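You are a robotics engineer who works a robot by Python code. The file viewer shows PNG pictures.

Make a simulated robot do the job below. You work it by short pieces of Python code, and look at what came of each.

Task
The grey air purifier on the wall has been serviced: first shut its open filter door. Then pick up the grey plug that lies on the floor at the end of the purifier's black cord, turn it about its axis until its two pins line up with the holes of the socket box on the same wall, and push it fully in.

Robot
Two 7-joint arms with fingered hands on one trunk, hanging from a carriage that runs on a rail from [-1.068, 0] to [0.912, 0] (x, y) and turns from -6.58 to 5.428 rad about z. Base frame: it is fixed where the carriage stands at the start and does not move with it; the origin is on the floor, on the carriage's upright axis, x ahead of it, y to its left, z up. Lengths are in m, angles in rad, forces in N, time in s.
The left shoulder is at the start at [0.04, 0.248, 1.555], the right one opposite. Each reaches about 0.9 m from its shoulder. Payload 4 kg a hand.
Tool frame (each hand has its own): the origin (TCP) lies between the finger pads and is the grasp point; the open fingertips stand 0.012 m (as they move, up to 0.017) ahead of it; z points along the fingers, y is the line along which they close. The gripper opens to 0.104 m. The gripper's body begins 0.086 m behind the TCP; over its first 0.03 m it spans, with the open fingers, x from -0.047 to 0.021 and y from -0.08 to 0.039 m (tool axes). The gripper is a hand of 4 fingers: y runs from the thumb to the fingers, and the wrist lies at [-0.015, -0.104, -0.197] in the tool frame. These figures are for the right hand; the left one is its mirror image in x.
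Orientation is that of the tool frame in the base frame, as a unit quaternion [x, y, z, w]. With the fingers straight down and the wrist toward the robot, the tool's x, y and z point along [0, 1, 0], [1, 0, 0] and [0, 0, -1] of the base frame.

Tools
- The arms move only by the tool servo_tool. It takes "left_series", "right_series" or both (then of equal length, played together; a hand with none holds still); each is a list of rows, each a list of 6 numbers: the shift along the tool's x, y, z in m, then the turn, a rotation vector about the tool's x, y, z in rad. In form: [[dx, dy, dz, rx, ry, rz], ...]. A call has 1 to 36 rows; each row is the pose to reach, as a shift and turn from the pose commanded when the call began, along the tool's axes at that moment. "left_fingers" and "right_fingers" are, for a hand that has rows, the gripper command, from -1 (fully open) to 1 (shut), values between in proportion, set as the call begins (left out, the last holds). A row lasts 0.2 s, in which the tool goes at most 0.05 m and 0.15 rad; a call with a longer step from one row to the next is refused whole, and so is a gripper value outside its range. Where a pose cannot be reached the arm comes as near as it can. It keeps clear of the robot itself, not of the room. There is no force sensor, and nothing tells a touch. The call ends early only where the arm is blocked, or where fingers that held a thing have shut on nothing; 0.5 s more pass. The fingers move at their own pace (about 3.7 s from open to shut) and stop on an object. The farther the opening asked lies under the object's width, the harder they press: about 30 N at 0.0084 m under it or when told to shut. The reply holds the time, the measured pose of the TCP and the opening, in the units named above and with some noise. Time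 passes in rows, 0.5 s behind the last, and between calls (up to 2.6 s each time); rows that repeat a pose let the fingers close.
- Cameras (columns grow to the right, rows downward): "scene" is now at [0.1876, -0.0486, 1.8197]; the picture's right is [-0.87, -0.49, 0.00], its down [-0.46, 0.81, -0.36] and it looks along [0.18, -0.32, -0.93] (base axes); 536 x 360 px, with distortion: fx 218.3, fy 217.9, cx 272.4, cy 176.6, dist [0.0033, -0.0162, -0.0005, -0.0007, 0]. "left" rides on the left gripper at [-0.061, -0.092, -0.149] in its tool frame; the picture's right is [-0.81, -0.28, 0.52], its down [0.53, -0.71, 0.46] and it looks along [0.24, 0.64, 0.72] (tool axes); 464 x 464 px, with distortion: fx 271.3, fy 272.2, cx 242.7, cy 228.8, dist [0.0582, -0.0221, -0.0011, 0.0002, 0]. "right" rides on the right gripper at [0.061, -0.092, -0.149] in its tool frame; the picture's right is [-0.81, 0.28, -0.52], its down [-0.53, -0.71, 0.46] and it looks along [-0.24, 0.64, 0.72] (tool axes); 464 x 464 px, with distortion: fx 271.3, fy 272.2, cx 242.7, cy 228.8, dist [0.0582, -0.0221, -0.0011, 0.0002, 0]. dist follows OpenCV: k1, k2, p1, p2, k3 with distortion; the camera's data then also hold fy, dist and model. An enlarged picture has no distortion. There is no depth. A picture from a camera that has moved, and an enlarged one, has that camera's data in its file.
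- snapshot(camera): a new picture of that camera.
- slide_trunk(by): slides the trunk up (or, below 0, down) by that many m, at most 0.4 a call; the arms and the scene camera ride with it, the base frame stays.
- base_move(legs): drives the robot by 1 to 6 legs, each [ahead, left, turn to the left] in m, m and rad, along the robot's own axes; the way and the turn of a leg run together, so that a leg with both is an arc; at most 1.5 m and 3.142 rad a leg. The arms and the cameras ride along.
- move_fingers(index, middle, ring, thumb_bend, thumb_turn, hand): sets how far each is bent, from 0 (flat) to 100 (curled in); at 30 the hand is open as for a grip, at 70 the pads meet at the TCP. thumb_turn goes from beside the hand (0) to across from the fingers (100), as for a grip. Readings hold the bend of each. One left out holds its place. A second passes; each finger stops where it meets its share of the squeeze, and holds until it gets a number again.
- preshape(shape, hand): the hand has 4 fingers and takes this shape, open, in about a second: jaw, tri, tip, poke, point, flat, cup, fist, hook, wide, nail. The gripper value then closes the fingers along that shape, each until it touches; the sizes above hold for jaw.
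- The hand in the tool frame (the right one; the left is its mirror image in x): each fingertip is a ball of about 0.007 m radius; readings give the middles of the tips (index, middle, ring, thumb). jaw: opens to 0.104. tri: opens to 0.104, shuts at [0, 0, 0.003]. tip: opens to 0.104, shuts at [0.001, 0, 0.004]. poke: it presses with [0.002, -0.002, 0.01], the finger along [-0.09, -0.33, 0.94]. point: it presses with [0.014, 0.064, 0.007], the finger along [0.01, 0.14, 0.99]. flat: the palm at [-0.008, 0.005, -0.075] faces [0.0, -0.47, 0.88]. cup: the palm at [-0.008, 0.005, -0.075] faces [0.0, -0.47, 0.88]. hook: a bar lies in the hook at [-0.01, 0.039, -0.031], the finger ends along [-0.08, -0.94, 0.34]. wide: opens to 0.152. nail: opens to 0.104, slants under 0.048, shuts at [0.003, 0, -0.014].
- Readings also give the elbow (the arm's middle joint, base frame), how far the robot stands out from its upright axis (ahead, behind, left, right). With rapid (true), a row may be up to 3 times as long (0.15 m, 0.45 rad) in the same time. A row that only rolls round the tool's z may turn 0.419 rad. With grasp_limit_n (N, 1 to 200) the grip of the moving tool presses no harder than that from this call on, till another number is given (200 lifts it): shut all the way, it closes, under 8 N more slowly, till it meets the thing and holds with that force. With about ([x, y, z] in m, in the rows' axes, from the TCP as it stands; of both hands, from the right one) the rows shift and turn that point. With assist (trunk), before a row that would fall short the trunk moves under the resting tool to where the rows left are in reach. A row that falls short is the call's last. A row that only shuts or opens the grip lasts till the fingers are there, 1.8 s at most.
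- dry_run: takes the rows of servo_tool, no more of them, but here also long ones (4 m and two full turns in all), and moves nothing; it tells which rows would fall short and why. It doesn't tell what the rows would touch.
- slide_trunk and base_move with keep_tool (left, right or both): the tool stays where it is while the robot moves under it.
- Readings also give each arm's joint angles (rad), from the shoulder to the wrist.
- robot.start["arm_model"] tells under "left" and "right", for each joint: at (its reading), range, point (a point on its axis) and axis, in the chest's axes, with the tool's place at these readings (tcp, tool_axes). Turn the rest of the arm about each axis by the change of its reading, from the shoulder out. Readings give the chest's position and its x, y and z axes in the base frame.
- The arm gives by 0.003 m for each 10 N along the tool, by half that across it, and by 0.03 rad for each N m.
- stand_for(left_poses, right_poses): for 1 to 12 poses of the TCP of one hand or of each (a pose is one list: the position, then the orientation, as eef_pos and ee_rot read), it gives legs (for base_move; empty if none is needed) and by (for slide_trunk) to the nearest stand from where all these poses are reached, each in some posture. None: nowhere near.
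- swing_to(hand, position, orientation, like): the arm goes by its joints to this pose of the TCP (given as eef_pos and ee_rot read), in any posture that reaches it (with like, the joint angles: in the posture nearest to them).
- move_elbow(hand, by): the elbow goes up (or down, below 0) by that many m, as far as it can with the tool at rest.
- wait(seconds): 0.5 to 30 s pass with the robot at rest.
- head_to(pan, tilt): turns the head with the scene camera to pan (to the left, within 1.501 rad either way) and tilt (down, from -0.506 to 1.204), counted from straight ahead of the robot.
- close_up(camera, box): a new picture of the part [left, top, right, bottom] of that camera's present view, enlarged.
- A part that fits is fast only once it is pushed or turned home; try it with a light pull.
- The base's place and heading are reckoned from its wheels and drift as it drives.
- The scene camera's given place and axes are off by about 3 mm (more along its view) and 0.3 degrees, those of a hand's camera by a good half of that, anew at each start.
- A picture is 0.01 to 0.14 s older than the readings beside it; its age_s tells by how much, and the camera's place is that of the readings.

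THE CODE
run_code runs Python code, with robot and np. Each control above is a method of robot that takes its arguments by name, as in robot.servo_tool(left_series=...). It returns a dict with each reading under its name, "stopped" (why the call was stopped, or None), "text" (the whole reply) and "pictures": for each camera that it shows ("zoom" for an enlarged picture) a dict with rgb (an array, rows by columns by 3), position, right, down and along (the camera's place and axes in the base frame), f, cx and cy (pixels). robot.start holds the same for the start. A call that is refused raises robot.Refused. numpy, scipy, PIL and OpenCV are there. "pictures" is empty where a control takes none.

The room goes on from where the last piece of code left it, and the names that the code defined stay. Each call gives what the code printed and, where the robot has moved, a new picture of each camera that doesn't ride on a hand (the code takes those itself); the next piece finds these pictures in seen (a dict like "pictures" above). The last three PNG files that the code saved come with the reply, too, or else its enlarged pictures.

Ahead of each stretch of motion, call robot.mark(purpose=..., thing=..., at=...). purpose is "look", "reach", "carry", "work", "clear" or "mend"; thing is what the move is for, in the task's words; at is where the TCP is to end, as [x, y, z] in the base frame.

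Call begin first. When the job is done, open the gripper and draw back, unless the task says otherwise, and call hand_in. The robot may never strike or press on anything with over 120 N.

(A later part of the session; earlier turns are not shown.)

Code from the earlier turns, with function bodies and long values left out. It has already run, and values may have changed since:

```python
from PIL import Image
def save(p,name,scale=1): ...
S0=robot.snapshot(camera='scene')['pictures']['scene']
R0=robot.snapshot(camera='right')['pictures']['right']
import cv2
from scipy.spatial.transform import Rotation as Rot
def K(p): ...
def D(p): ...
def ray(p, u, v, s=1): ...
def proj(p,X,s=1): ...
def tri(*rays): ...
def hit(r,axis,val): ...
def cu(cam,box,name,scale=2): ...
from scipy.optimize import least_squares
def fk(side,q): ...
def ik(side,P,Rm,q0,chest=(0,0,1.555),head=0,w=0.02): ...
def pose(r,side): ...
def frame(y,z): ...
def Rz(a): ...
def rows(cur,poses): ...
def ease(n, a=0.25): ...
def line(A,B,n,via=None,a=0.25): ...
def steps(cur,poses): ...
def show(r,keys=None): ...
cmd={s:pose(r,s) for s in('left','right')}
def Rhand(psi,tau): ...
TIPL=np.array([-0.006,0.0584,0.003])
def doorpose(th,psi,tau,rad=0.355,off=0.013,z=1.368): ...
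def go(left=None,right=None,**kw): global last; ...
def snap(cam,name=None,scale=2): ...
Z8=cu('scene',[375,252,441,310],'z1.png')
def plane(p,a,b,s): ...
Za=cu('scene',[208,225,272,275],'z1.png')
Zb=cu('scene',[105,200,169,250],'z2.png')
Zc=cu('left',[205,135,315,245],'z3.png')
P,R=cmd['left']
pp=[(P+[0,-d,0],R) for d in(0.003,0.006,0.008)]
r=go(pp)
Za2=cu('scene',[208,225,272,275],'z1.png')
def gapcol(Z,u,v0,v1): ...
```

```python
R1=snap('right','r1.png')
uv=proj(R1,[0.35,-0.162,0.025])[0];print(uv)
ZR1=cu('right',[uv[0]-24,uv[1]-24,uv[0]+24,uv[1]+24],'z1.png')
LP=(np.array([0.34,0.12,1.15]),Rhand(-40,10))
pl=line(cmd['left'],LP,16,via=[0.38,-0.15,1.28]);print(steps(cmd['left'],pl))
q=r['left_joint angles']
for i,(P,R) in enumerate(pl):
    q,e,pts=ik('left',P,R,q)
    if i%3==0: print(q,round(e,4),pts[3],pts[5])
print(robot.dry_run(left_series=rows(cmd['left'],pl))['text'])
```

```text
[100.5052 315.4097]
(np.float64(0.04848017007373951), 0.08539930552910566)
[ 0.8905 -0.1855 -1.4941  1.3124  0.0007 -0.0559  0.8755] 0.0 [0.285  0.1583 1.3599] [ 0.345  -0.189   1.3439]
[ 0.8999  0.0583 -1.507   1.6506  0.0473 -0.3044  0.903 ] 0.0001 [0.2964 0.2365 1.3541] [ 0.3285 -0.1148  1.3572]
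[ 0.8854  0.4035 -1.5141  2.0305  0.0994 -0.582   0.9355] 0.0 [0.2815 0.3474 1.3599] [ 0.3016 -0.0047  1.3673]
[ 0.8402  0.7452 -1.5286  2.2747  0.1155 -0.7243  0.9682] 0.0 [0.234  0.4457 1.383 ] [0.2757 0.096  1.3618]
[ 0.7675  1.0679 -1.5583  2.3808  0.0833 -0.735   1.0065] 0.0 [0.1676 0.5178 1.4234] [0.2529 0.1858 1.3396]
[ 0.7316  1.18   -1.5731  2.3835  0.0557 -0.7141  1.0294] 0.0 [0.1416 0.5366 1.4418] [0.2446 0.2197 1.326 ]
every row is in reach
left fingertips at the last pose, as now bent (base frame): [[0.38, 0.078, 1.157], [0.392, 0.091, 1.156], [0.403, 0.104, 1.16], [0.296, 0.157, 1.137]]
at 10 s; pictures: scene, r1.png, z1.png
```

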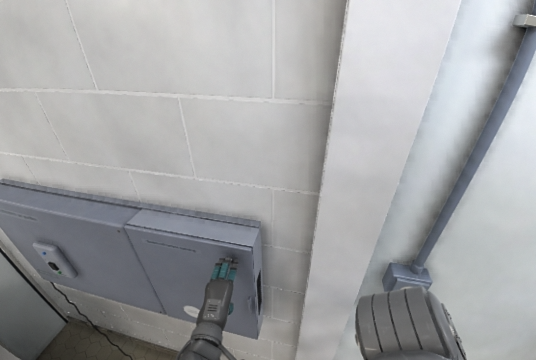

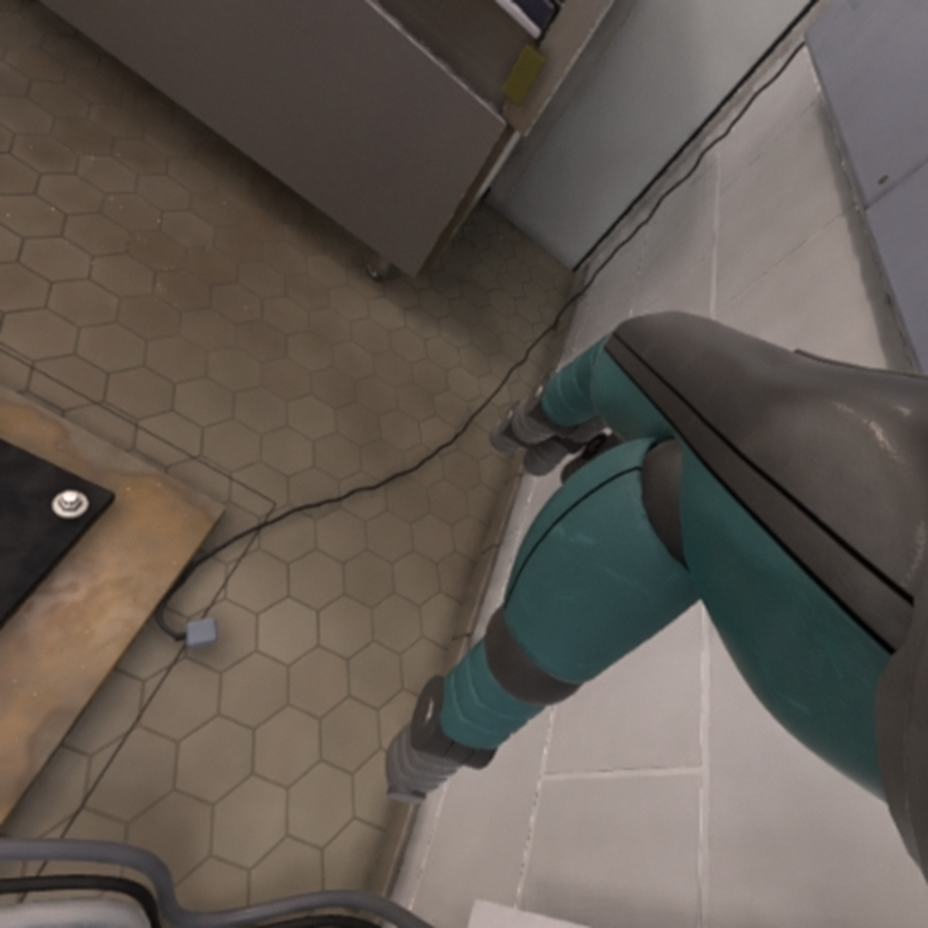

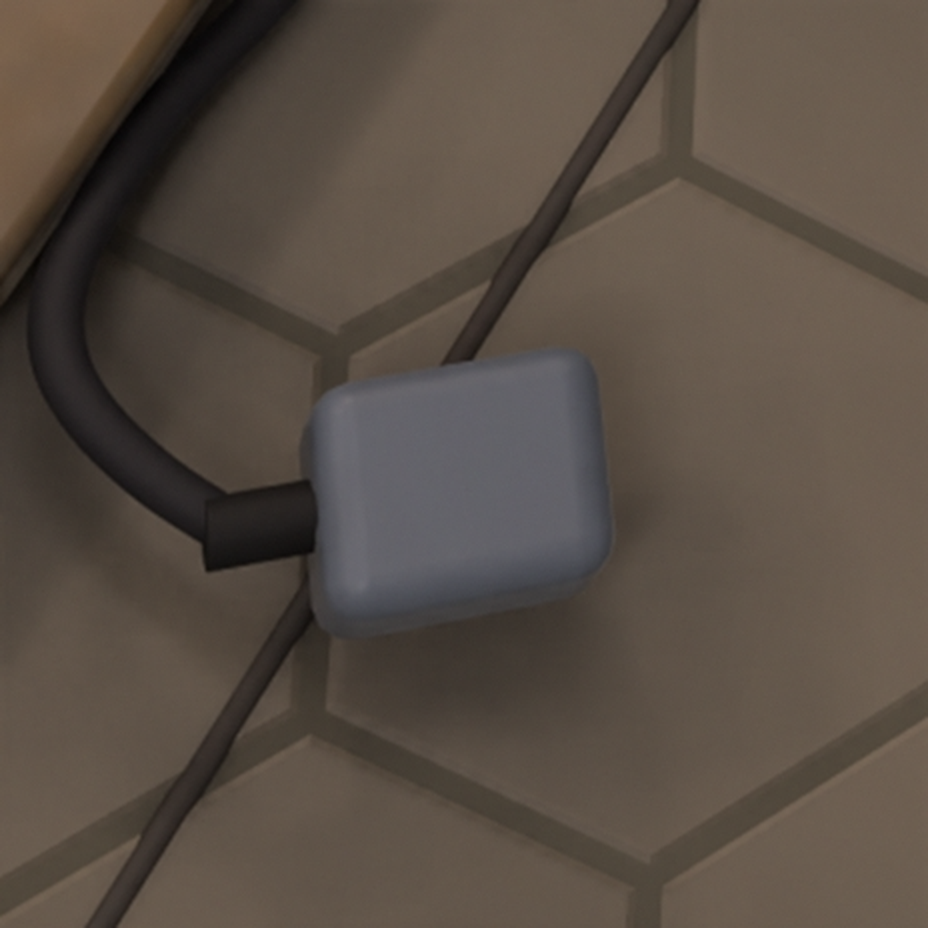

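```python
LP=(np.array([0.31,0.13,1.0]),Rhand(-25,0))
pl=line(cmd['left'],LP,19,via=[0.40,-0.12,1.24],a=0.2);print(steps(cmd['left'],pl))
d=robot.dry_run(left_series=rows(cmd['left'],pl))['text'];print(d)
if d.startswith('every'):
    robot.mark(purpose='clear',thing='filter door',at=[float(v) for v in LP[0]])
    r=go(pl);print(r['stands out'])
    L4=snap('left','l2.png')
    robot.mark(purpose='reach',thing='grey plug',at=[0.21,-0.23,0.46])
    r=robot.slide_trunk(by=-0.35);last=r;show(r)
    S4=snap('scene','s2.png',2.5)
    uv=proj(S4,[-0.125,-0.53,1.25])[0];print(uv)
    ZS4=cu('scene',[uv[0]-45,uv[1]-30,uv[0]+45,uv[1]+30],'z1.png')
```

```text
(np.float64(0.04458122887270814), 0.08680701886225081)
every row is in reach
left fingertips at the last pose, as now bent (base frame): [[0.36, 0.1, 0.996], [0.368, 0.115, 0.996], [0.376, 0.13, 1.0], [0.257, 0.155, 0.997]]
left pos [0.3092 0.1299 0.9996] err [-0.0008 -0.0001 -0.0004] rot err [ 0.0028 -0.0006  0.0033] gap 0.1037 bend [30.0, 30.0, 30.0, 30.0, 97.0] q [0.415, 0.927, -1.51, 2.044, -0.161, -0.864, 1.251] elbow [0.1305, 0.4881, 1.3539]
stopped None t 14.2 chest [-0.0002, 0.0002, 1.5554] []
[0.388, 0.196, 0.557, 0.305]
stopped None
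time_s 18.9
left_eef_pos [0.3105, 0.1285, 0.651]
left_ee_rot [0.843, 0.539, 0.001, -0.001]
left_finger_gap 0.1037
left_shape jaw
left_bend [30.0, 30.0, 30.0, 30.0, 97.0]
left_fingertips [[-0.006, 0.0584, 0.003], [0.0104, 0.0588, 0.0045], [0.028, 0.0598, 0.0007], [0.0005, -0.0591, 0.0012]]
left_joint angles [0.431, 0.927, -1.527, 2.047, -0.161, -0.867, 1.262]
left_elbow [0.1326, 0.4892, 1.0045]
right_eef_pos [0.2102, -0.2294, 0.4593]
right_ee_rot [0.708, 0.706, 0.0, 0.0]
right_finger_gap 0.1039
right_shape jaw
right_bend [30.0, 30.0, 30.0, 30.0, 97.0]
right_fingertips [[0.0049, 0.058, 0.0033], [-0.0109, 0.0589, 0.0035], [-0.028, 0.0586, -0.0004], [-0.0002, -0.059, 0.002]]
right_joint angles [-0.628, 0.003, -0.014, 1.426, -0.084, -0.154, 0.089]
right_elbow [-0.127, -0.2515, 0.9256]
trunk travel left (down, up) [-0.327, 0.436]
robot x, y, heading [0.002, 0.005, -0.002]
stands out [0.388, 0.196, 0.556, 0.305]
chest position [-0.0001, 0.0003, 1.2044]
chest axes [[1.0, 0.0, 0.0001], [0.0, 1.0, 0.0], [-0.0001, 0.0, 1.0]]
head pan, tilt [-1.349, 0.55]
[461.5482 195.1815]
at 19 s; pictures: scene, l2.png, s2.png, z1.png
```

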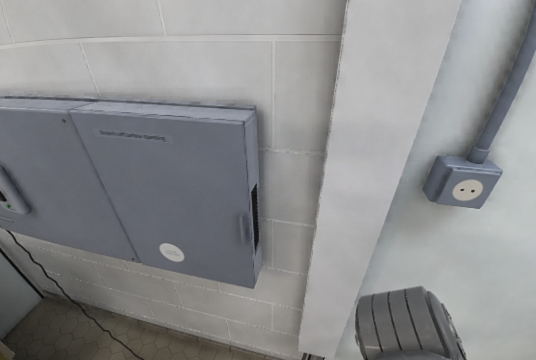

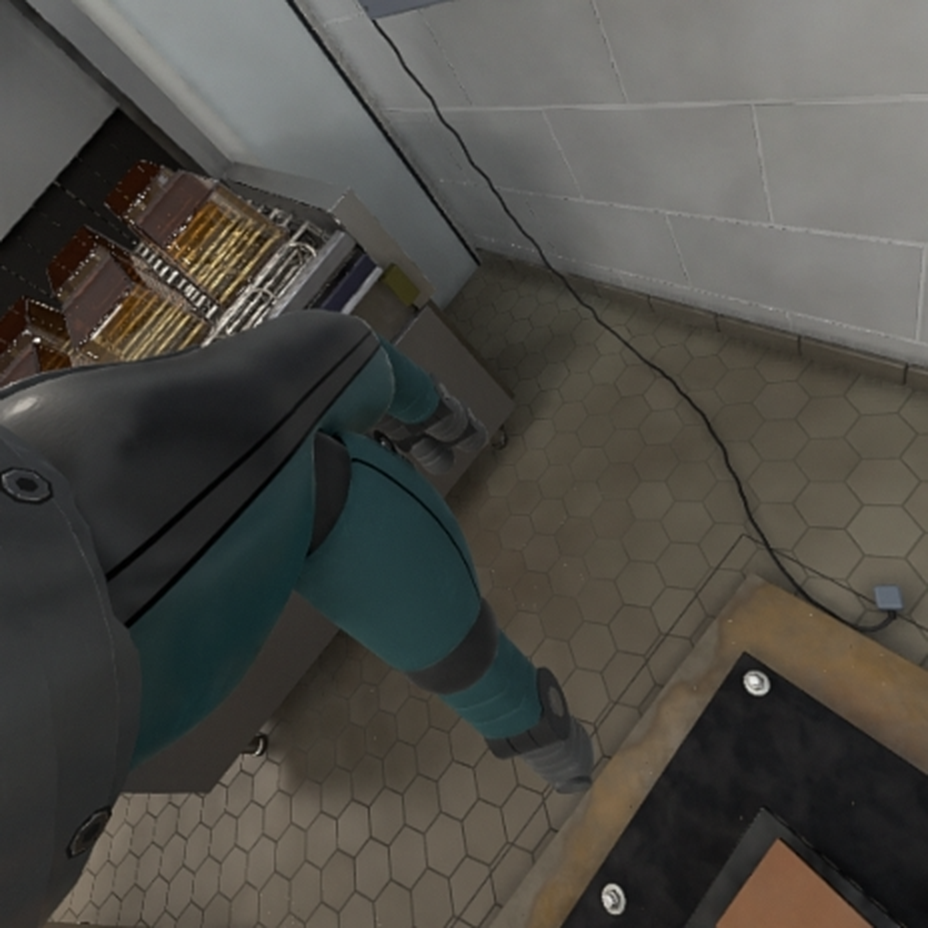

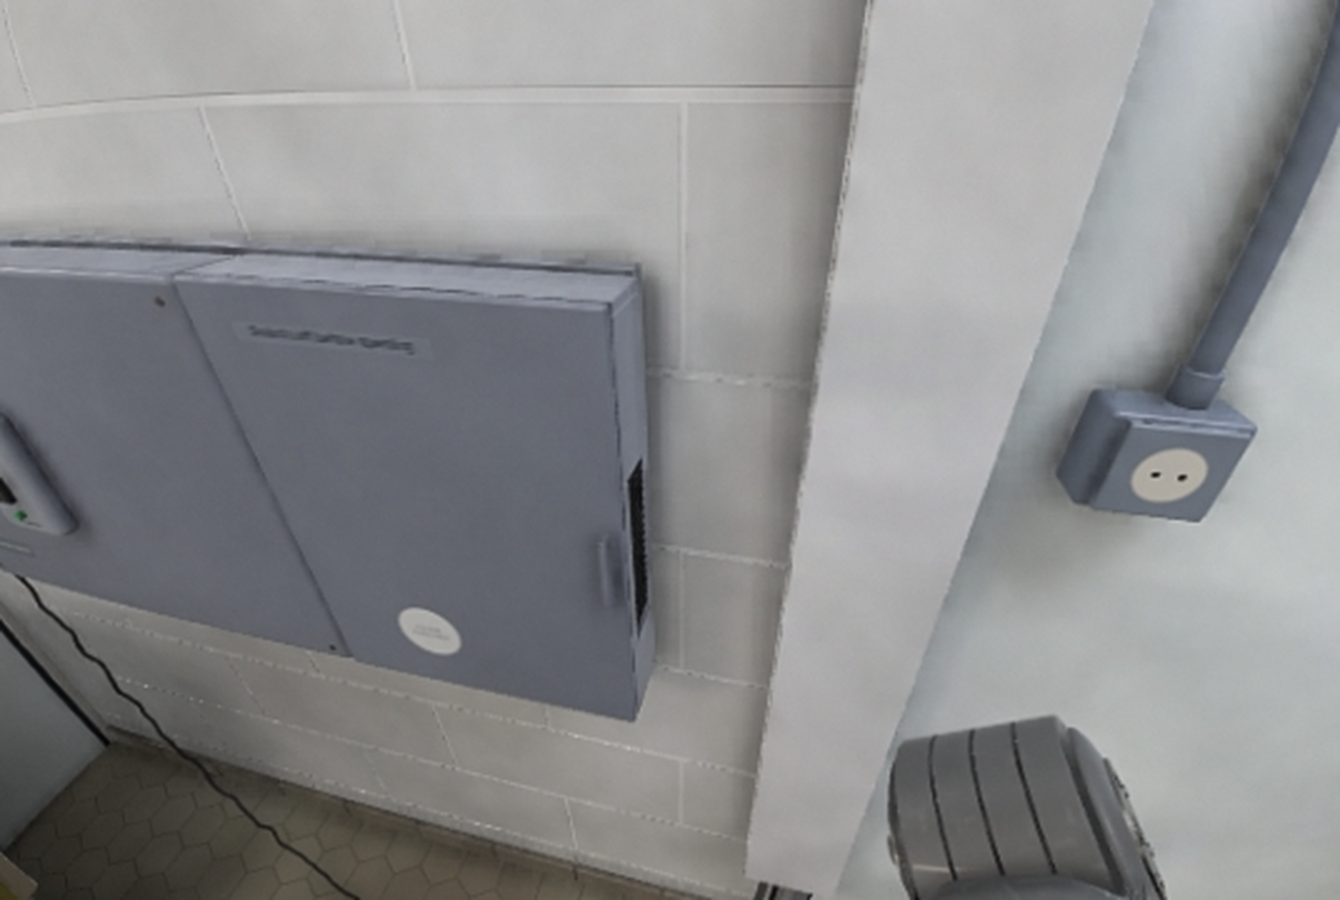

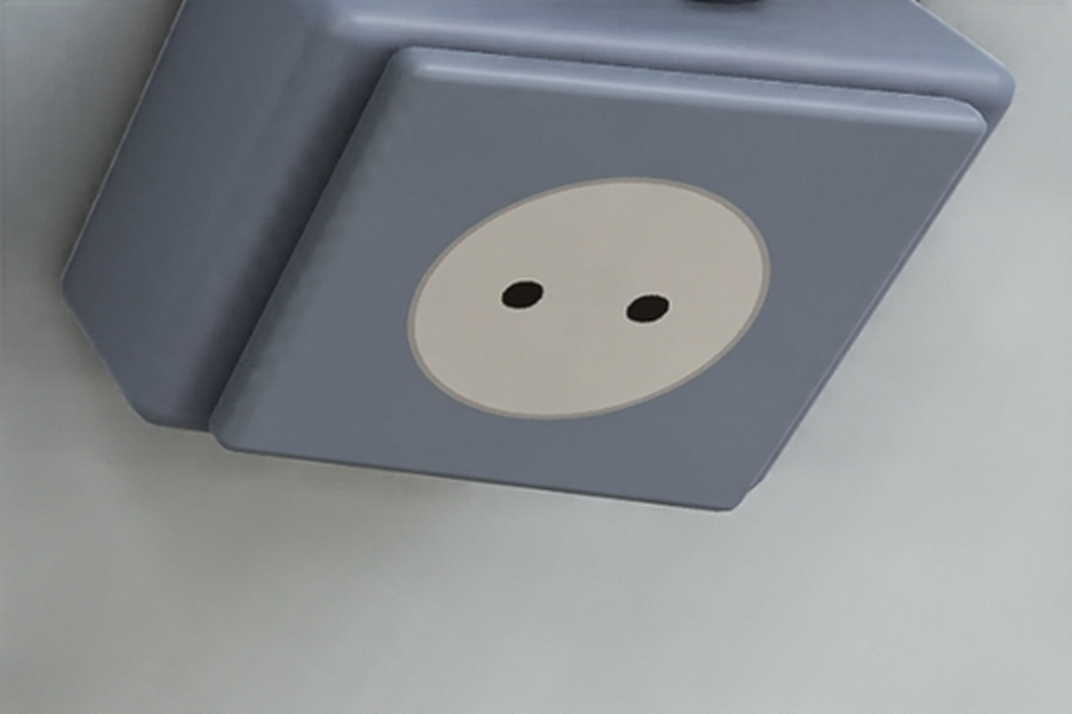

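```python
cmd={s:pose(r,s) for s in('left','right')}
print('cover corners',tri(ray(ZS4,413,72,2),ray(Z8,408,345,2)),tri(ray(ZS4,978,130,2),ray(Z8,790,415,2)))
def cuat(cam,pic,X,half,name,scale=2):
    uv=proj(pic,X)[0];W,Hh=np.array(pic['rgb']).shape[1],np.array(pic['rgb']).shape[0];hx=half*W/Hh
    u=np.clip(uv[0],hx,W-hx);v=np.clip(uv[1],half,Hh-half);print(cam,uv)
    return cu(cam,[u-hx,v-half,u+hx,v+half],name,scale)
L5=snap('left','l2.png');R5=snap('right')
ZR5=cuat('right',R5,[0.35,-0.162,0.025],36,'z1.png')
ZL5=cuat('left',L5,[0.35,-0.162,0.025],30,'z2.png')
print('orange corner',tri(ray(S0,604,734,2.5),ray(L4,779,840,2)),'black corner',tri(ray(S0,588,636,2.5),ray(L4,746,653,2),ray(R1,115,493,2)),'brown',tri(ray(L4,752,575,2),ray(R1,224,510,2),ray(R0,86,555,2)))
```

```text
cover corners (array([-0.0781, -0.5147,  1.3128]), [0.00019883552763217706, 0.00019883552763194507]) (array([-0.1585, -0.5149,  1.3124]), [0.0008916011838872131, 0.0008916011838871289])
right [125.8429 275.6145]
left [441.0991 258.1074]
orange corner (array([0.2705, 0.2386, 0.1103]), [0.0022160778056717944, 0.002216077805671778]) black corner (array([0.4548, 0.0478, 0.0652]), [0.004877721453400573, 0.007464745436432597, 0.0026536440607031436]) brown (array([ 0.5307, -0.0813,  0.0248]), [0.005339203457632798, 0.0012084140846521174, 0.004948622947792345])
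at 19 s; pictures: l2.png, z1.png, z2.png
```

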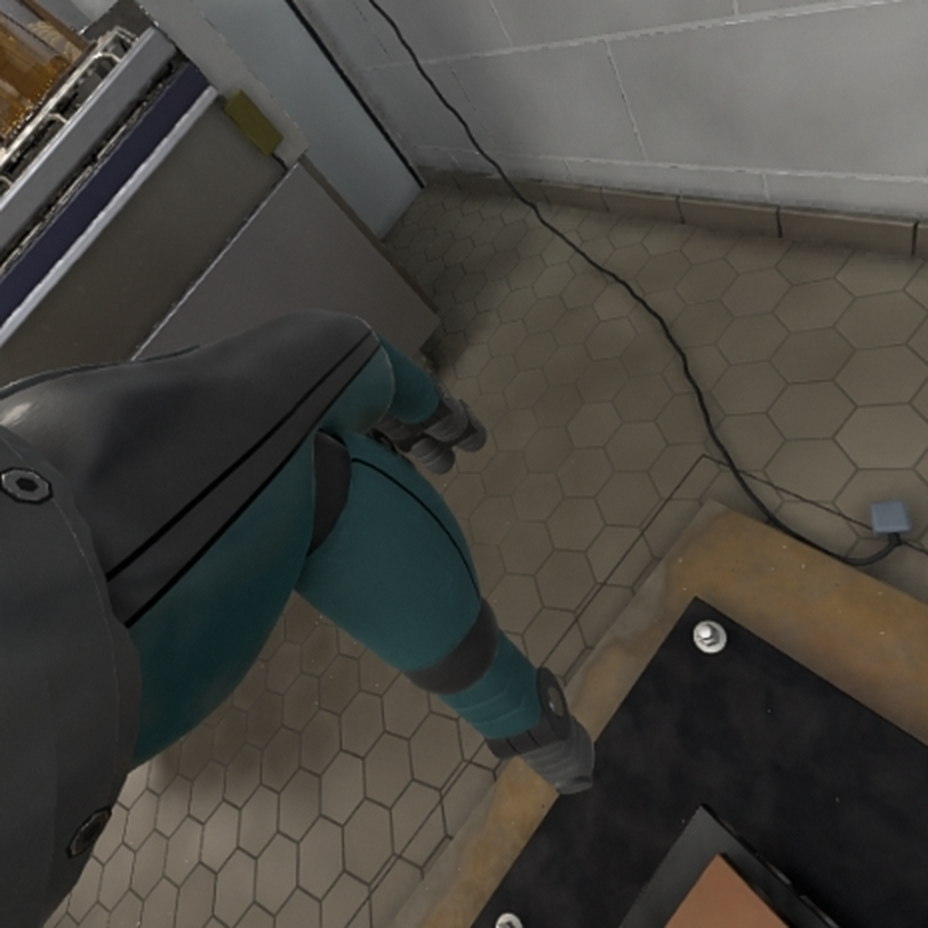

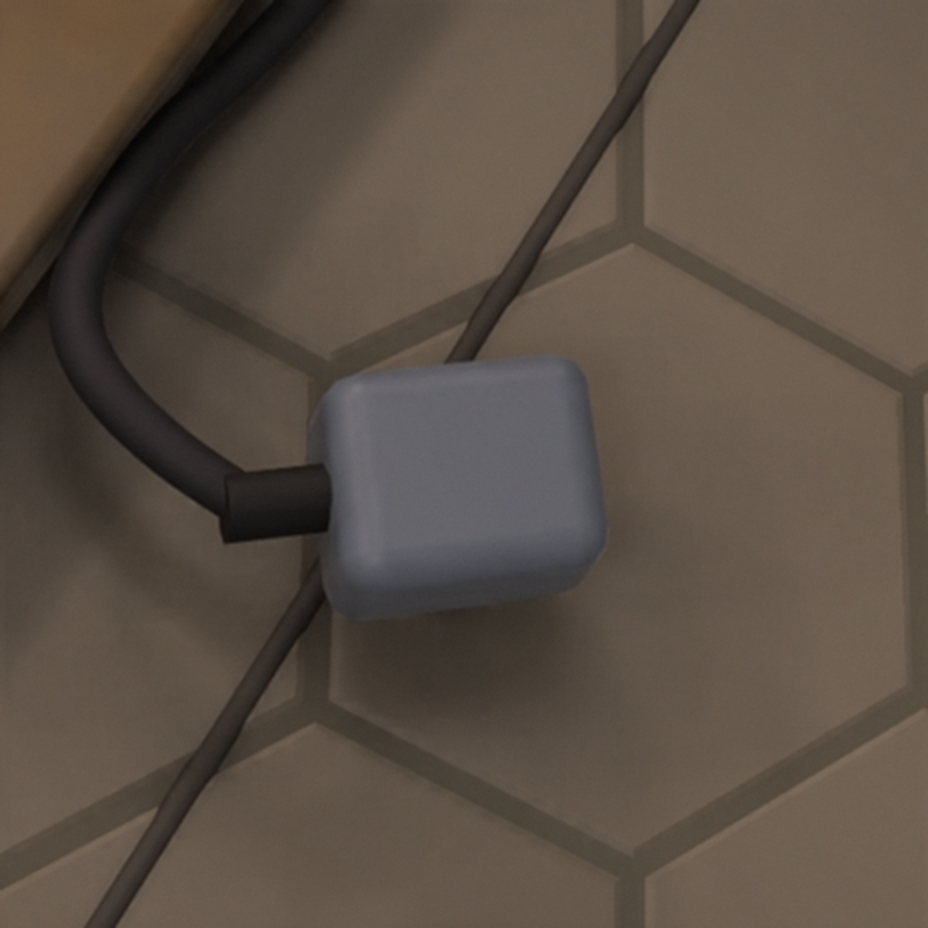

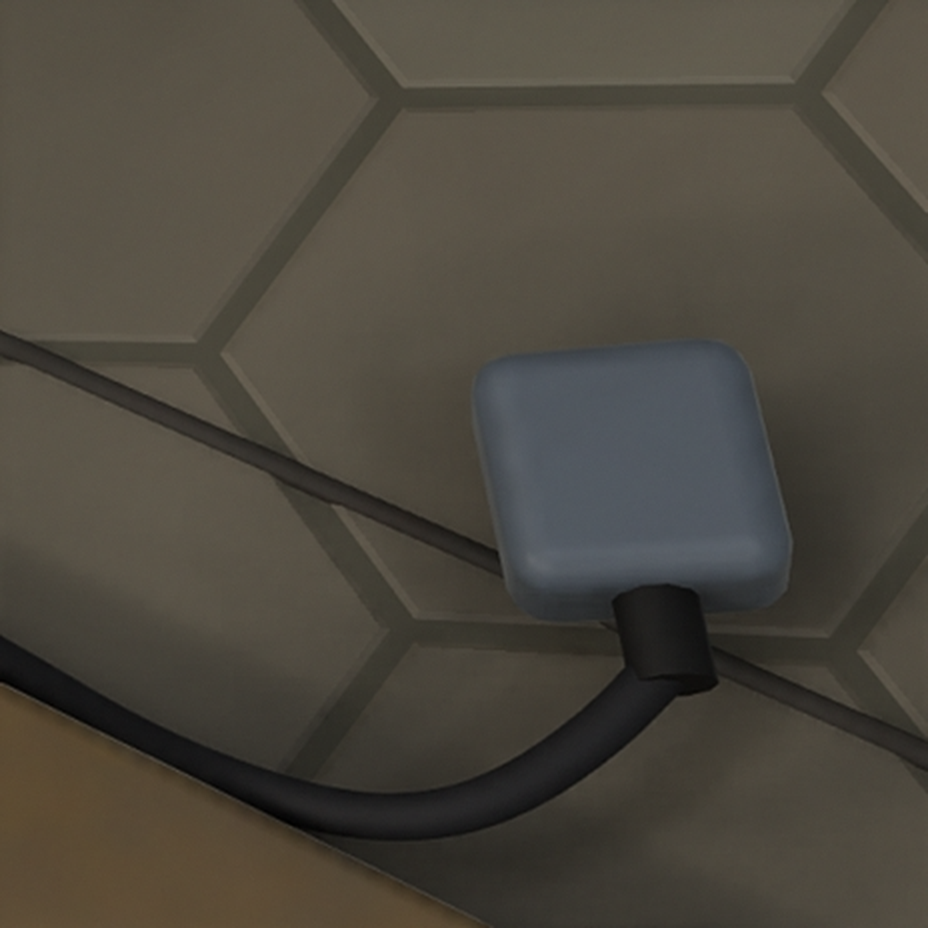

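```python
robot.mark(purpose='reach',thing='grey plug',at=[0.21,-0.23,0.14])
r=robot.slide_trunk(by=-0.32);last=r;show(r,['stopped','eef','ee_rot','chest','trunk','joint'])
cmd={s:pose(r,s) for s in('left','right')}
S6=snap('scene');L6=snap('left');R6=snap('right')
print(proj(S6,[-0.118,-0.515,1.272]))
ZS6=cuat('scene',S6,[-0.118,-0.515,1.272],40,'z3.png')
ZR6=cuat('right',R6,[0.35,-0.162,0.025],50,'z1.png')
ZL6=cuat('left',L6,[0.35,-0.162,0.025],38,'z2.png')
```

```text
stopped None
left_eef_pos [0.3096, 0.1297, 0.3299]
left_ee_rot [0.843, 0.539, 0.001, -0.001]
left_joint angles [0.435, 0.927, -1.531, 2.046, -0.161, -0.867, 1.264]
right_eef_pos [0.2081, -0.2284, 0.14]
right_ee_rot [0.708, 0.706, 0.0, 0.0]
right_joint angles [-0.628, 0.003, -0.014, 1.428, -0.084, -0.154, 0.089]
trunk travel left (down, up) [-0.007, 0.756]
chest position [0.0001, -0.0002, 0.8859]
chest axes [[1.0, 0.0, 0.0001], [0.0, 1.0, 0.0], [-0.0001, 0.0, 1.0]]
[[547.5607   0.5175]]
scene [547.5607   0.5175]
right [179.9185 189.6136]
left [441.2867 182.8417]
at 23 s; pictures: scene, z3.png, z1.png, z2.png
```

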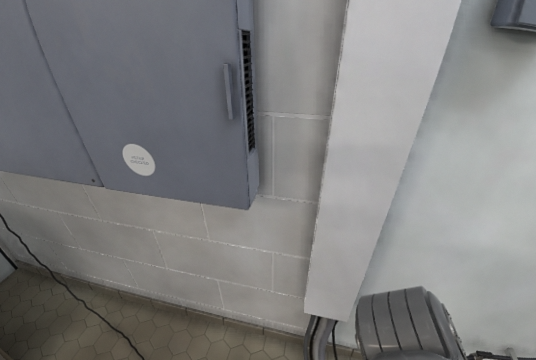

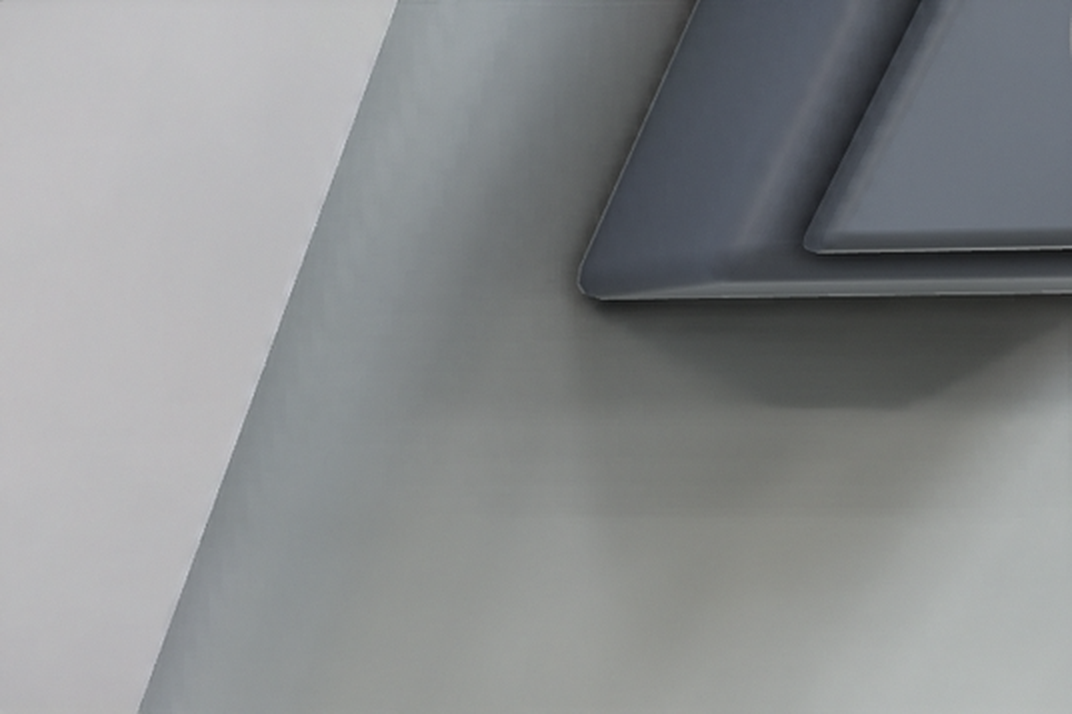

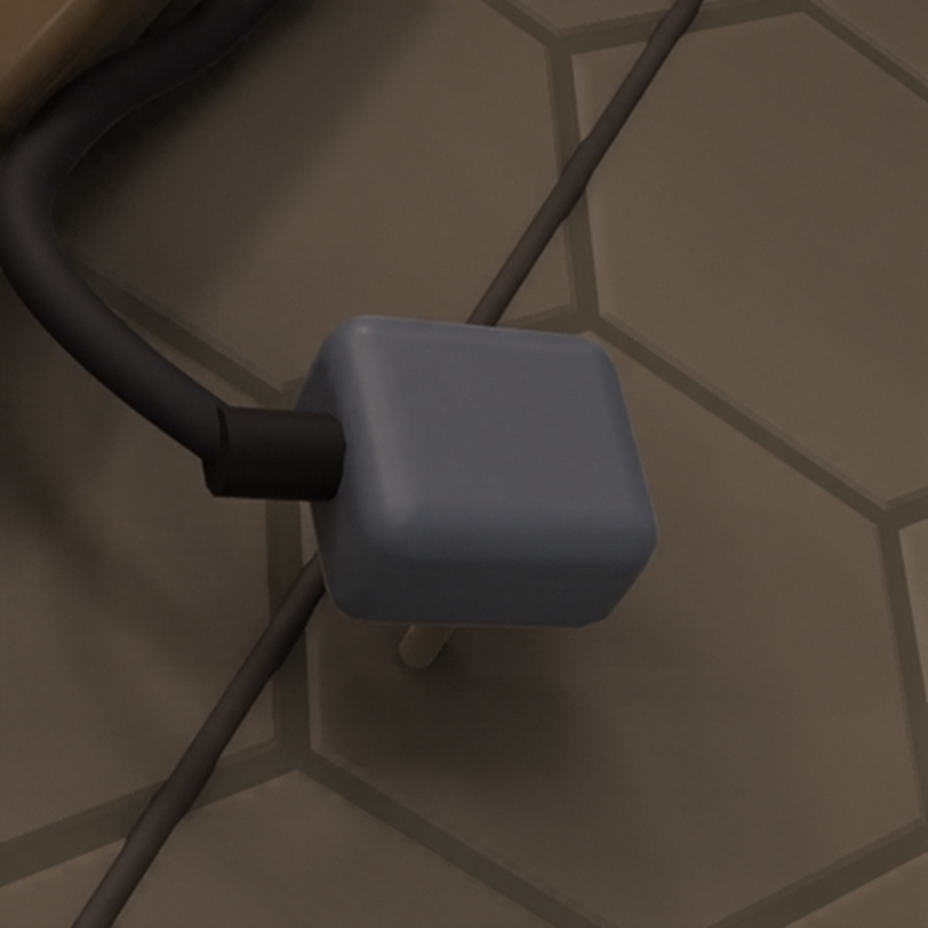

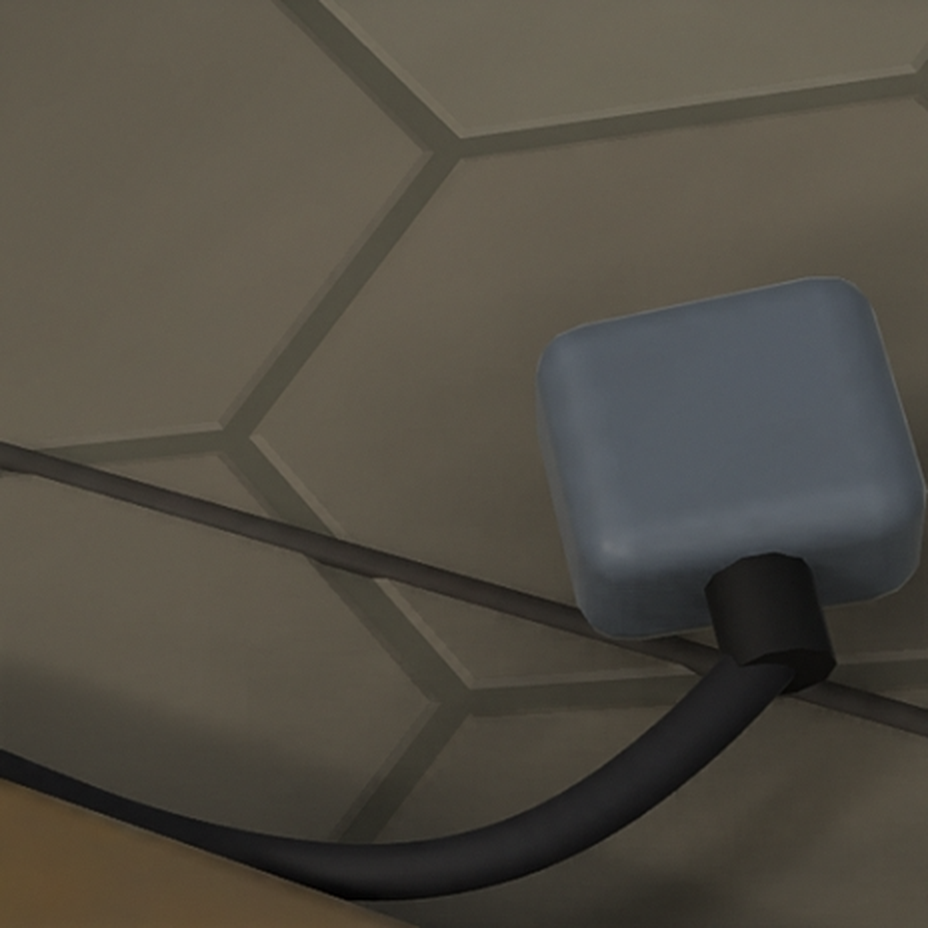

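```python
def sil(Z,thr=None,n=80):
    im=cv2.GaussianBlur(np.array(Z['rgb']).astype(np.float32),(0,0),0.8)
    s=im[...,2]-im[...,0]
    g=im.mean(2)
    if thr is None:
        thr=(np.median(s)+np.percentile(s,97))/2
    m=((s>thr)&(g>42)).astype(np.uint8)
    m=cv2.morphologyEx(m,cv2.MORPH_OPEN,np.ones((7,7),np.uint8))
    k,lab,st,_=cv2.connectedComponentsWithStats(m);i=1+np.argmax(st[1:,4]);m=(lab==i).astype(np.uint8)
    c=max(cv2.findContours(m,cv2.RETR_EXTERNAL,cv2.CHAIN_APPROX_NONE)[0],key=len)
    hull=cv2.convexHull(c);c=c[:,0]
    keep=np.array([cv2.pointPolygonTest(hull,(float(x),float(y)),True)<1.5 for x,y in c]);c=c[keep]
    return c[np.linspace(0,len(c)-1,n).astype(int)].astype(float)
man={'R6':(ZR6,[(355,317),(410,319),(450,322),(520,329),(580,337),(603,350),(617,376),(635,445),(655,515),(655,545),(632,583),(605,619),(580,626),(500,625),(380,622),(350,616),(331,595),(318,535),(299,398),(318,358),(335,327)]),
'L6':(ZL6,[(537,375),(548,347),(585,324),(700,301),(810,279),(845,279),(870,305),(895,385),(921,470),(920,555),(905,587),(860,599),(670,633),(620,639),(590,626),(565,545),(542,440)]),
'R5':(ZR5,[(345,378),(400,369),(500,360),(555,355),(582,370),(595,440),(606,520),(603,552),(575,588),(480,605),(370,619),(338,607),(309,425),(325,393)]),
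'L5':(ZL5,[(472,395),(482,365),(520,353),(620,346),(710,339),(741,354),(765,440),(791,535),(786,590),(760,608),(570,619),(530,617),(507,590),(488,490)]),
'R1':(ZR1,[(340,386),(420,370),(550,349),(585,358),(602,420),(611,530),(600,570),(565,599),(460,619),(355,638),(320,624),(301,450),(314,405)])}
def rays(Z,pts,s=2): return np.array(Z['position']),np.array([ray(Z,u,v,s)[1] for u,v in pts])
SG=np.array([[i,j,k] for i in(-1,1) for j in(-1,1) for k in(-1,1)],float)
def silres(o,ds,c,R,half,rho):
    # signed distance of rays to the rounded box outline (m)
    ax=c-o;L=np.linalg.norm(ax);ax=ax/L;e1=np.cross(ax,[0.3,0.5,0.1]);e1/=np.linalg.norm(e1);e2=np.cross(ax,e1)
    V=c+(SG*(half-rho))@R.T-o;dep=V@ax;v2=np.stack([V@e1,V@e2],1)/dep[:,None]
    from scipy.spatial import ConvexHull
    h=ConvexHull(v2).vertices;p=np.stack([ds@e1,ds@e2],1)/(ds@ax)[:,None]
    A=v2[h];B=np.roll(A,-1,0);dA=dep[h];dB=np.roll(dA,-1);E=B-A
    t=np.clip(((p[:,None]-A)*E).sum(2)/(E*E).sum(1),0,1);q=A+t[...,None]*E;dist=np.linalg.norm(p[:,None]-q,axis=2)
    cr=E[:,0]*(p[:,None,1]-A[:,1])-E[:,1]*(p[:,None,0]-A[:,0]);inside=(cr>0).all(1)
    j=dist.argmin(1);i=np.arange(len(p))
    return np.where(inside,-1,1)*dist[i,j]*(dA[j]+t[i,j]*(dB-dA)[j])-rho
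obs={k:rays(*v) for k,v in man.items()}
def f(x):
    R=Rz(x[3])@Rot.from_rotvec([x[4],x[5],0]).as_matrix();out=[]
    for i,(k,(o,ds)) in enumerate(obs.items()):
        dv=x[10+3*i:13+3*i];L=np.linalg.norm(o-x[:3])
        out+=[silres(o+dv,ds,x[:3],R,x[6:9],x[9])/0.0002,dv/(0.001+0.003*L)]
    return np.concatenate(out)
s=least_squares(f,np.r_[0.35,-0.162,0.03,0.63,0,0,0.02,0.018,0.012,0.004,np.zeros(3*len(obs))],x_scale=0.01)
print(s.x[:10],np.degrees(s.x[3:6]),np.sqrt((s.fun**2).mean()));print(s.x[10:].reshape(-1,3))
PF=s.x.copy();Rp=Rz(PF[3])
pin=hit(ray(ZR6,415,655,2),2,0.002);print('pin',pin,Rp.T@(pin+PF[10:13]-PF[:3]))
for Z,uv in((ZR6,(588,322)),(ZL6,(233,437)),(ZR5,(632,236)),(ZL5,(207,353)),(ZR1,(680,168))): print(hit(ray(Z,*uv,2),2,0))
for Z,uv in((ZR6,(562,43)),(ZL6,(447,147)),(ZR6,(888,520)),(ZR6,(295,755)),(ZL6,(452,700))): print(hit(ray(Z,*uv,2),2,0))
```

```text
[ 0.3423 -0.1639  0.0322  0.6575 -0.0154  0.0023  0.0178  0.0197  0.0117
  0.0056] [37.6741 -0.884   0.1315] 0.6903214869924104
[[ 0.0006  0.001  -0.0012]
 [ 0.0007 -0.0008  0.0028]
 [-0.0005  0.0005 -0.0015]
 [ 0.0005 -0.0025  0.002 ]
 [-0.0032  0.0003 -0.0015]]
pin [ 0.3356 -0.171   0.002 ] [-0.0086 -0.0011 -0.0314]
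[ 0.4105 -0.1655  0.    ]
[ 0.4075 -0.1627 -0.    ]
[ 0.4102 -0.1653  0.    ]
[ 0.4078 -0.1617  0.    ]
[ 0.413  -0.1653  0.    ]
[ 0.4617 -0.1369  0.    ]
[ 0.4083 -0.2182  0.    ]
[ 0.4116 -0.2219  0.    ]
[ 0.3127 -0.1651  0.    ]
[ 0.3602 -0.1345  0.    ]
at 23 s; pictures: none, as the robot has not moved
```

```python
RG=Rhand(37.7,0)
robot.mark(purpose='reach',thing='grey plug',at=[0.3423,-0.1639,0.037])
r=robot.preshape(shape='tri',hand='right');last=r;show(r,['right'])
G=(np.array([0.3423,-0.1639,0.038]),RG)
pr=line(cmd['right'],G,14,via=[0.3423,-0.1639,0.145],a=0.3);print(steps(cmd['right'],pr))
q=r['right_joint angles']
for i,(P,R) in enumerate(pr):
    q,e,pts=ik('right',P,R,q,chest=(0,0,0.886))
    if i%2==1: print(P,q,round(e,4),pts[3])
print(robot.dry_run(right_series=rows(cmd['right'],pr))['text'])
```

```text
right_eef_pos [0.2077, -0.2284, 0.1397]
right_ee_rot [0.708, 0.706, 0.0, 0.0]
right_finger_gap 0.1025
right_shape tri
right_bend [31.0, 30.0, 92.0, 30.0, 97.0]
right_fingertips [[0.0073, 0.0577, 0.0029], [-0.0092, 0.0589, 0.0038], [-0.0252, -0.007, -0.0509], [-0.0002, -0.0601, 0.0016]]
right_joint angles [-0.628, 0.003, -0.014, 1.426, -0.084, -0.154, 0.089]
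right_elbow [-0.1248, -0.251, 0.6041]
(np.float64(0.023368288646353107), 0.06736493975251141)
[ 0.2208 -0.2223  0.1402] [-0.5995  0.0156 -0.0384  1.415  -0.0811 -0.17    0.0836] 0.0 [-0.1177 -0.2522  0.6009]
[ 0.2552 -0.2058  0.1377] [-0.5053  0.0761 -0.1276  1.3692 -0.0487 -0.2133  0.0685] 0.0 [-0.0901 -0.269   0.5879]
[ 0.2937 -0.1873  0.1262] [-0.352   0.1664 -0.2795  1.2507  0.0347 -0.222   0.0462] 0.0001 [-0.0431 -0.2936  0.5742]
[ 0.321  -0.1741  0.1054] [-0.1664  0.2486 -0.4943  1.0636  0.1607 -0.1603  0.0328] 0.0001 [ 0.014  -0.3139  0.5679]
[ 0.3372 -0.1663  0.0753] [ 0.0809  0.283  -0.8602  0.7654  0.3017  0.0019  0.114 ] 0.0003 [ 0.0856 -0.3164  0.5706]
[ 0.342  -0.1641  0.0481] [ 0.3035  0.0832 -1.2232  0.2036  0.2309  0.3031  0.4265] 0.0073 [ 0.1472 -0.2464  0.5783]
[ 0.3423 -0.1639  0.038 ] [ 0.3091  0.0723 -1.2537  0.182   0.2317  0.3073  0.4253] 0.1051 [ 0.1481 -0.2425  0.5786]
right hand would fall short: row 13, 14 (row 13: the arm is stretched; short by 0.008 m and 0.017 rad; no clear posture reaches the last pose from here; with assist the robot looks for a place from which the rows are in reach)
right fingertips at the last pose, as now bent (base frame): [[0.383, -0.122, 0.034], [0.394, -0.135, 0.033], [0.352, -0.188, 0.088], [0.295, -0.201, 0.035]]
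at 24 s; pictures: scene
```

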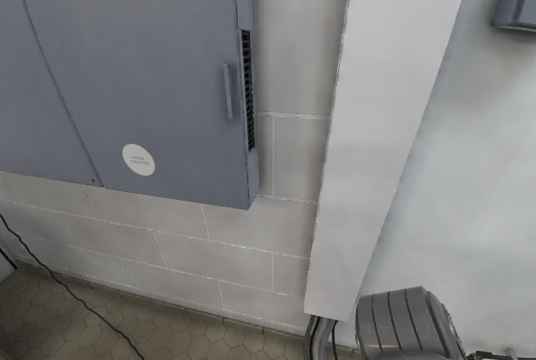

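```python
robot.mark(purpose='reach',thing='grey plug',at=[0.338,-0.228,0.14])
r=robot.base_move(legs=[[0.13,0,0]]);last=r;show(r,['stopped','eef','ee_rot','chest','trunk','robot'])
cmd={s:pose(r,s) for s in('left','right')}
R7=snap('right','r1.png')
ZR7=cuat('right',R7,PF[:3],55,'z1.png')
def boxoutline(Z,c,R,half,rho):
    u=np.random.RandomState(0).randn(400,3);u/=np.linalg.norm(u,axis=1)[:,None]
    P=((SG*(half-rho))[:,None]+rho*u[None]).reshape(-1,3)@R.T+c
    return cv2.convexHull(proj(Z,P,2).astype(np.float32))
def overlay(Z,name,c=None,R=None,pts=(),segs=()):
    im=cv2.resize(np.array(Z['rgb']).astype(np.uint8),None,fx=2,fy=2,interpolation=cv2.INTER_CUBIC)
    if c is not None: cv2.polylines(im,[np.round(boxoutline(Z,c,R,HALF,RHO)).astype(np.int32)],True,(255,60,60),1,cv2.LINE_AA)
    for X in pts: cv2.drawMarker(im,tuple(int(v) for v in np.round(proj(Z,X,2)[0])),(0,255,0),cv2.MARKER_CROSS,14,1)
    for A,B in segs: cv2.line(im,tuple(int(v) for v in np.round(proj(Z,A,2)[0])),tuple(int(v) for v in np.round(proj(Z,B,2)[0])),(255,255,0),1,cv2.LINE_AA)
    Image.fromarray(im).save(name)
HALF=PF[6:9].copy();RHO=PF[9]
overlay(ZR7,'z1.png',PF[:3],Rp)
```

```text
stopped None
left_eef_pos [0.4376, 0.1288, 0.329]
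left_ee_rot [0.843, 0.539, 0.001, -0.002]
right_eef_pos [0.3374, -0.2294, 0.1402]
right_ee_rot [0.708, 0.706, 0.0, 0.0]
trunk travel left (down, up) [-0.007, 0.756]
robot x, y, heading [0.1268, 0.0033, -0.006]
chest position [0.128, -0.0002, 0.8841]
chest axes [[1.0, 0.0, -0.0005], [0.0, 1.0, 0.0], [0.0005, 0.0, 1.0]]
right [118.7317 278.6313]
at 26 s; pictures: scene, r1.png, z1.png
```

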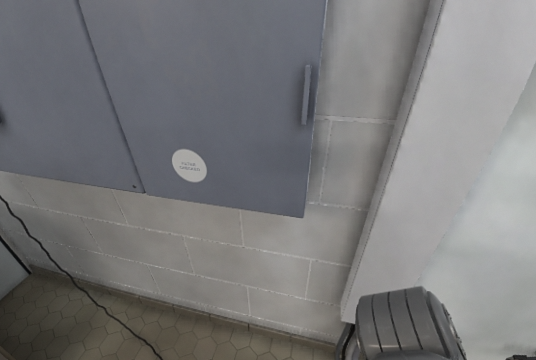

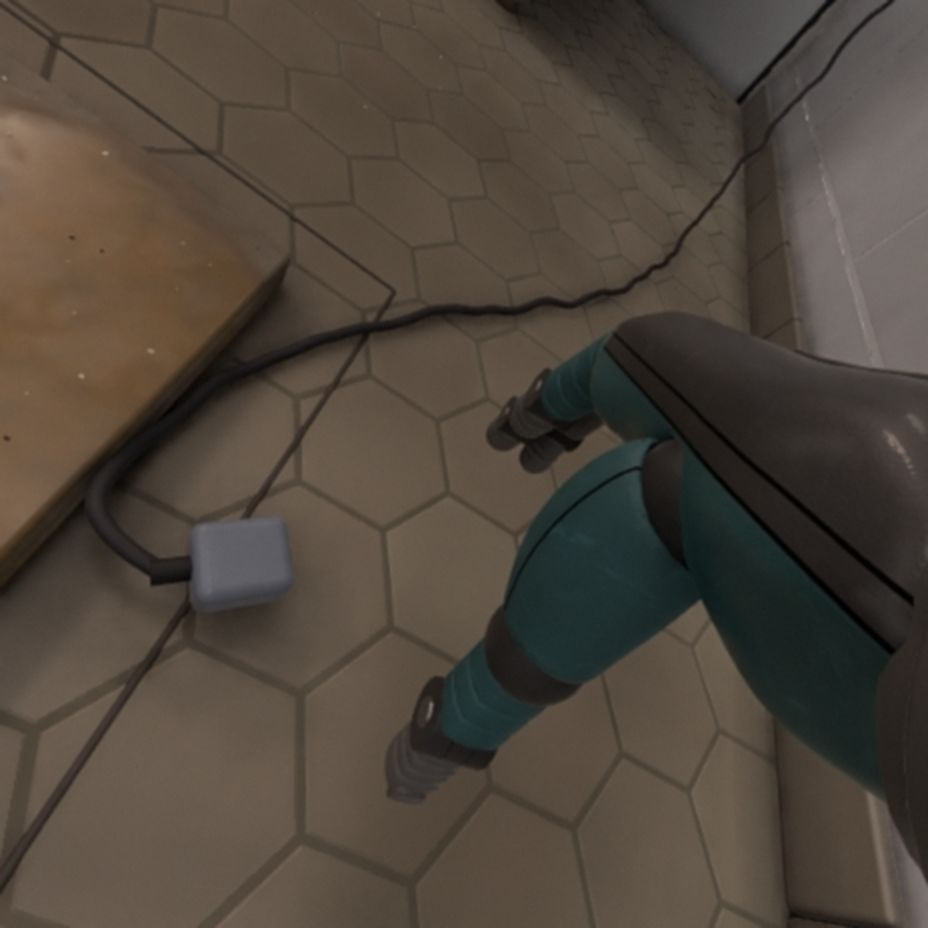

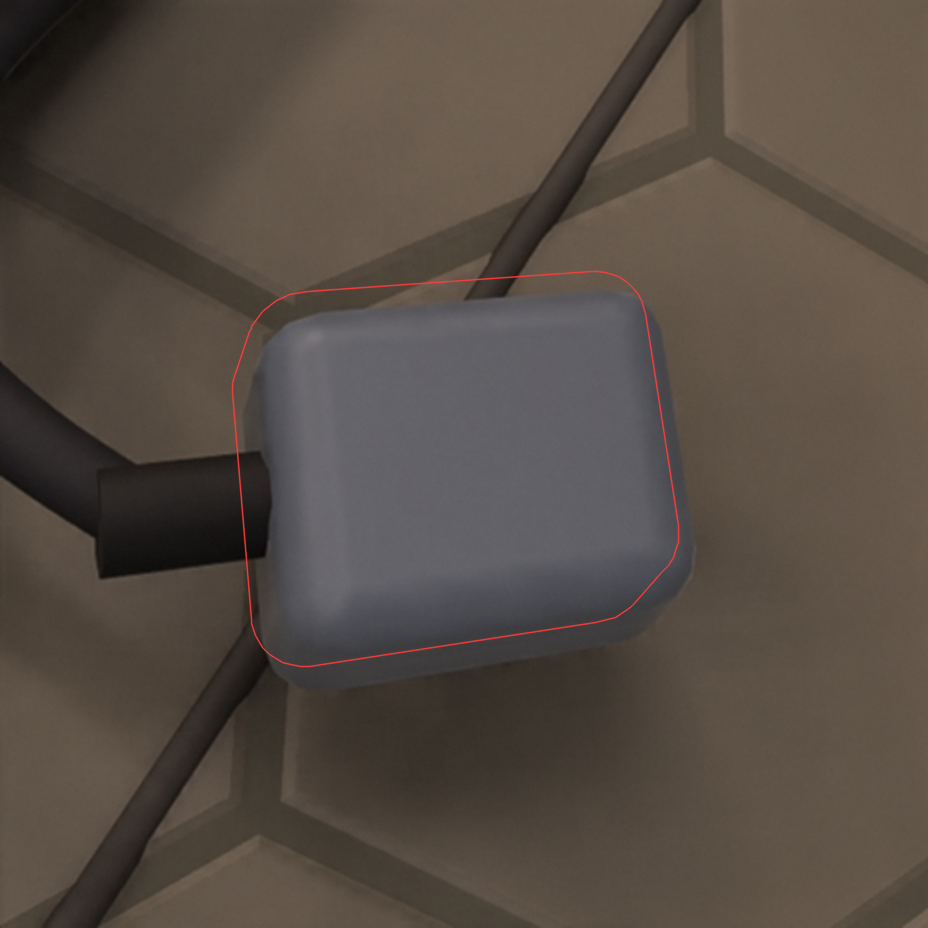

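```python
uv=proj(ZR7,PF[:3],2)[0];C=hit(ray(ZR7,uv[0]+14,uv[1]+23,2),2,0.0322);print(C)
G=(np.array([C[0]+0.0005,C[1]+0.0005,0.040]),RG)
pr=line(cmd['right'],G,12,via=[G[0][0],G[0][1],0.135],a=0.3);print(steps(cmd['right'],pr))
d=robot.dry_run(right_series=rows(cmd['right'],pr))['text'];print(d)
def tips(r,side='right'):
    P,R=pose(r,side);return P+np.array(r[side+'_fingertips'])@R.T
if d.startswith('every'):
    robot.mark(purpose='reach',thing='grey plug',at=[float(v) for v in G[0]])
    r=go(right=pr,right_fingers=-0.15);print(r['right_fingertips'])
    R8=snap('right','r1.png')
    ZR8=cu('right',[160,200,320,360],'z1.png');overlay(ZR8,'z1.png',C,Rp,pts=tips(r))
    L8=snap('left','l2.png')
```

```text
[ 0.3408 -0.1664  0.0322]
(np.float64(0.01787910493458475), 0.07825476084032319)
every row is in reach
right fingertips at the last pose, as now bent (base frame): [[0.382, -0.124, 0.036], [0.394, -0.137, 0.035], [0.351, -0.19, 0.094], [0.294, -0.203, 0.037]]
right pos [ 0.3417 -0.1664  0.0404] err [ 0.0004 -0.0005  0.0004] rot err [-0.0044 -0.0045  0.0016] gap 0.0599 bend [46.0, 47.0, 95.0, 47.0, 100.0] q [-0.11, 0.255, -0.775, 0.71, 0.037, 0.185, 0.134] elbow [0.1571, -0.3073, 0.5631]
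stopped None t 29.1 chest [0.1299, -0.0017, 0.8839] []
[[0.0089, 0.037, 0.0037], [-0.0091, 0.0365, 0.004], [-0.0254, -0.0071, -0.0548], [0.0002, -0.0384, 0.0033]]
at 29 s; pictures: scene, r1.png, z1.png, l2.png
```

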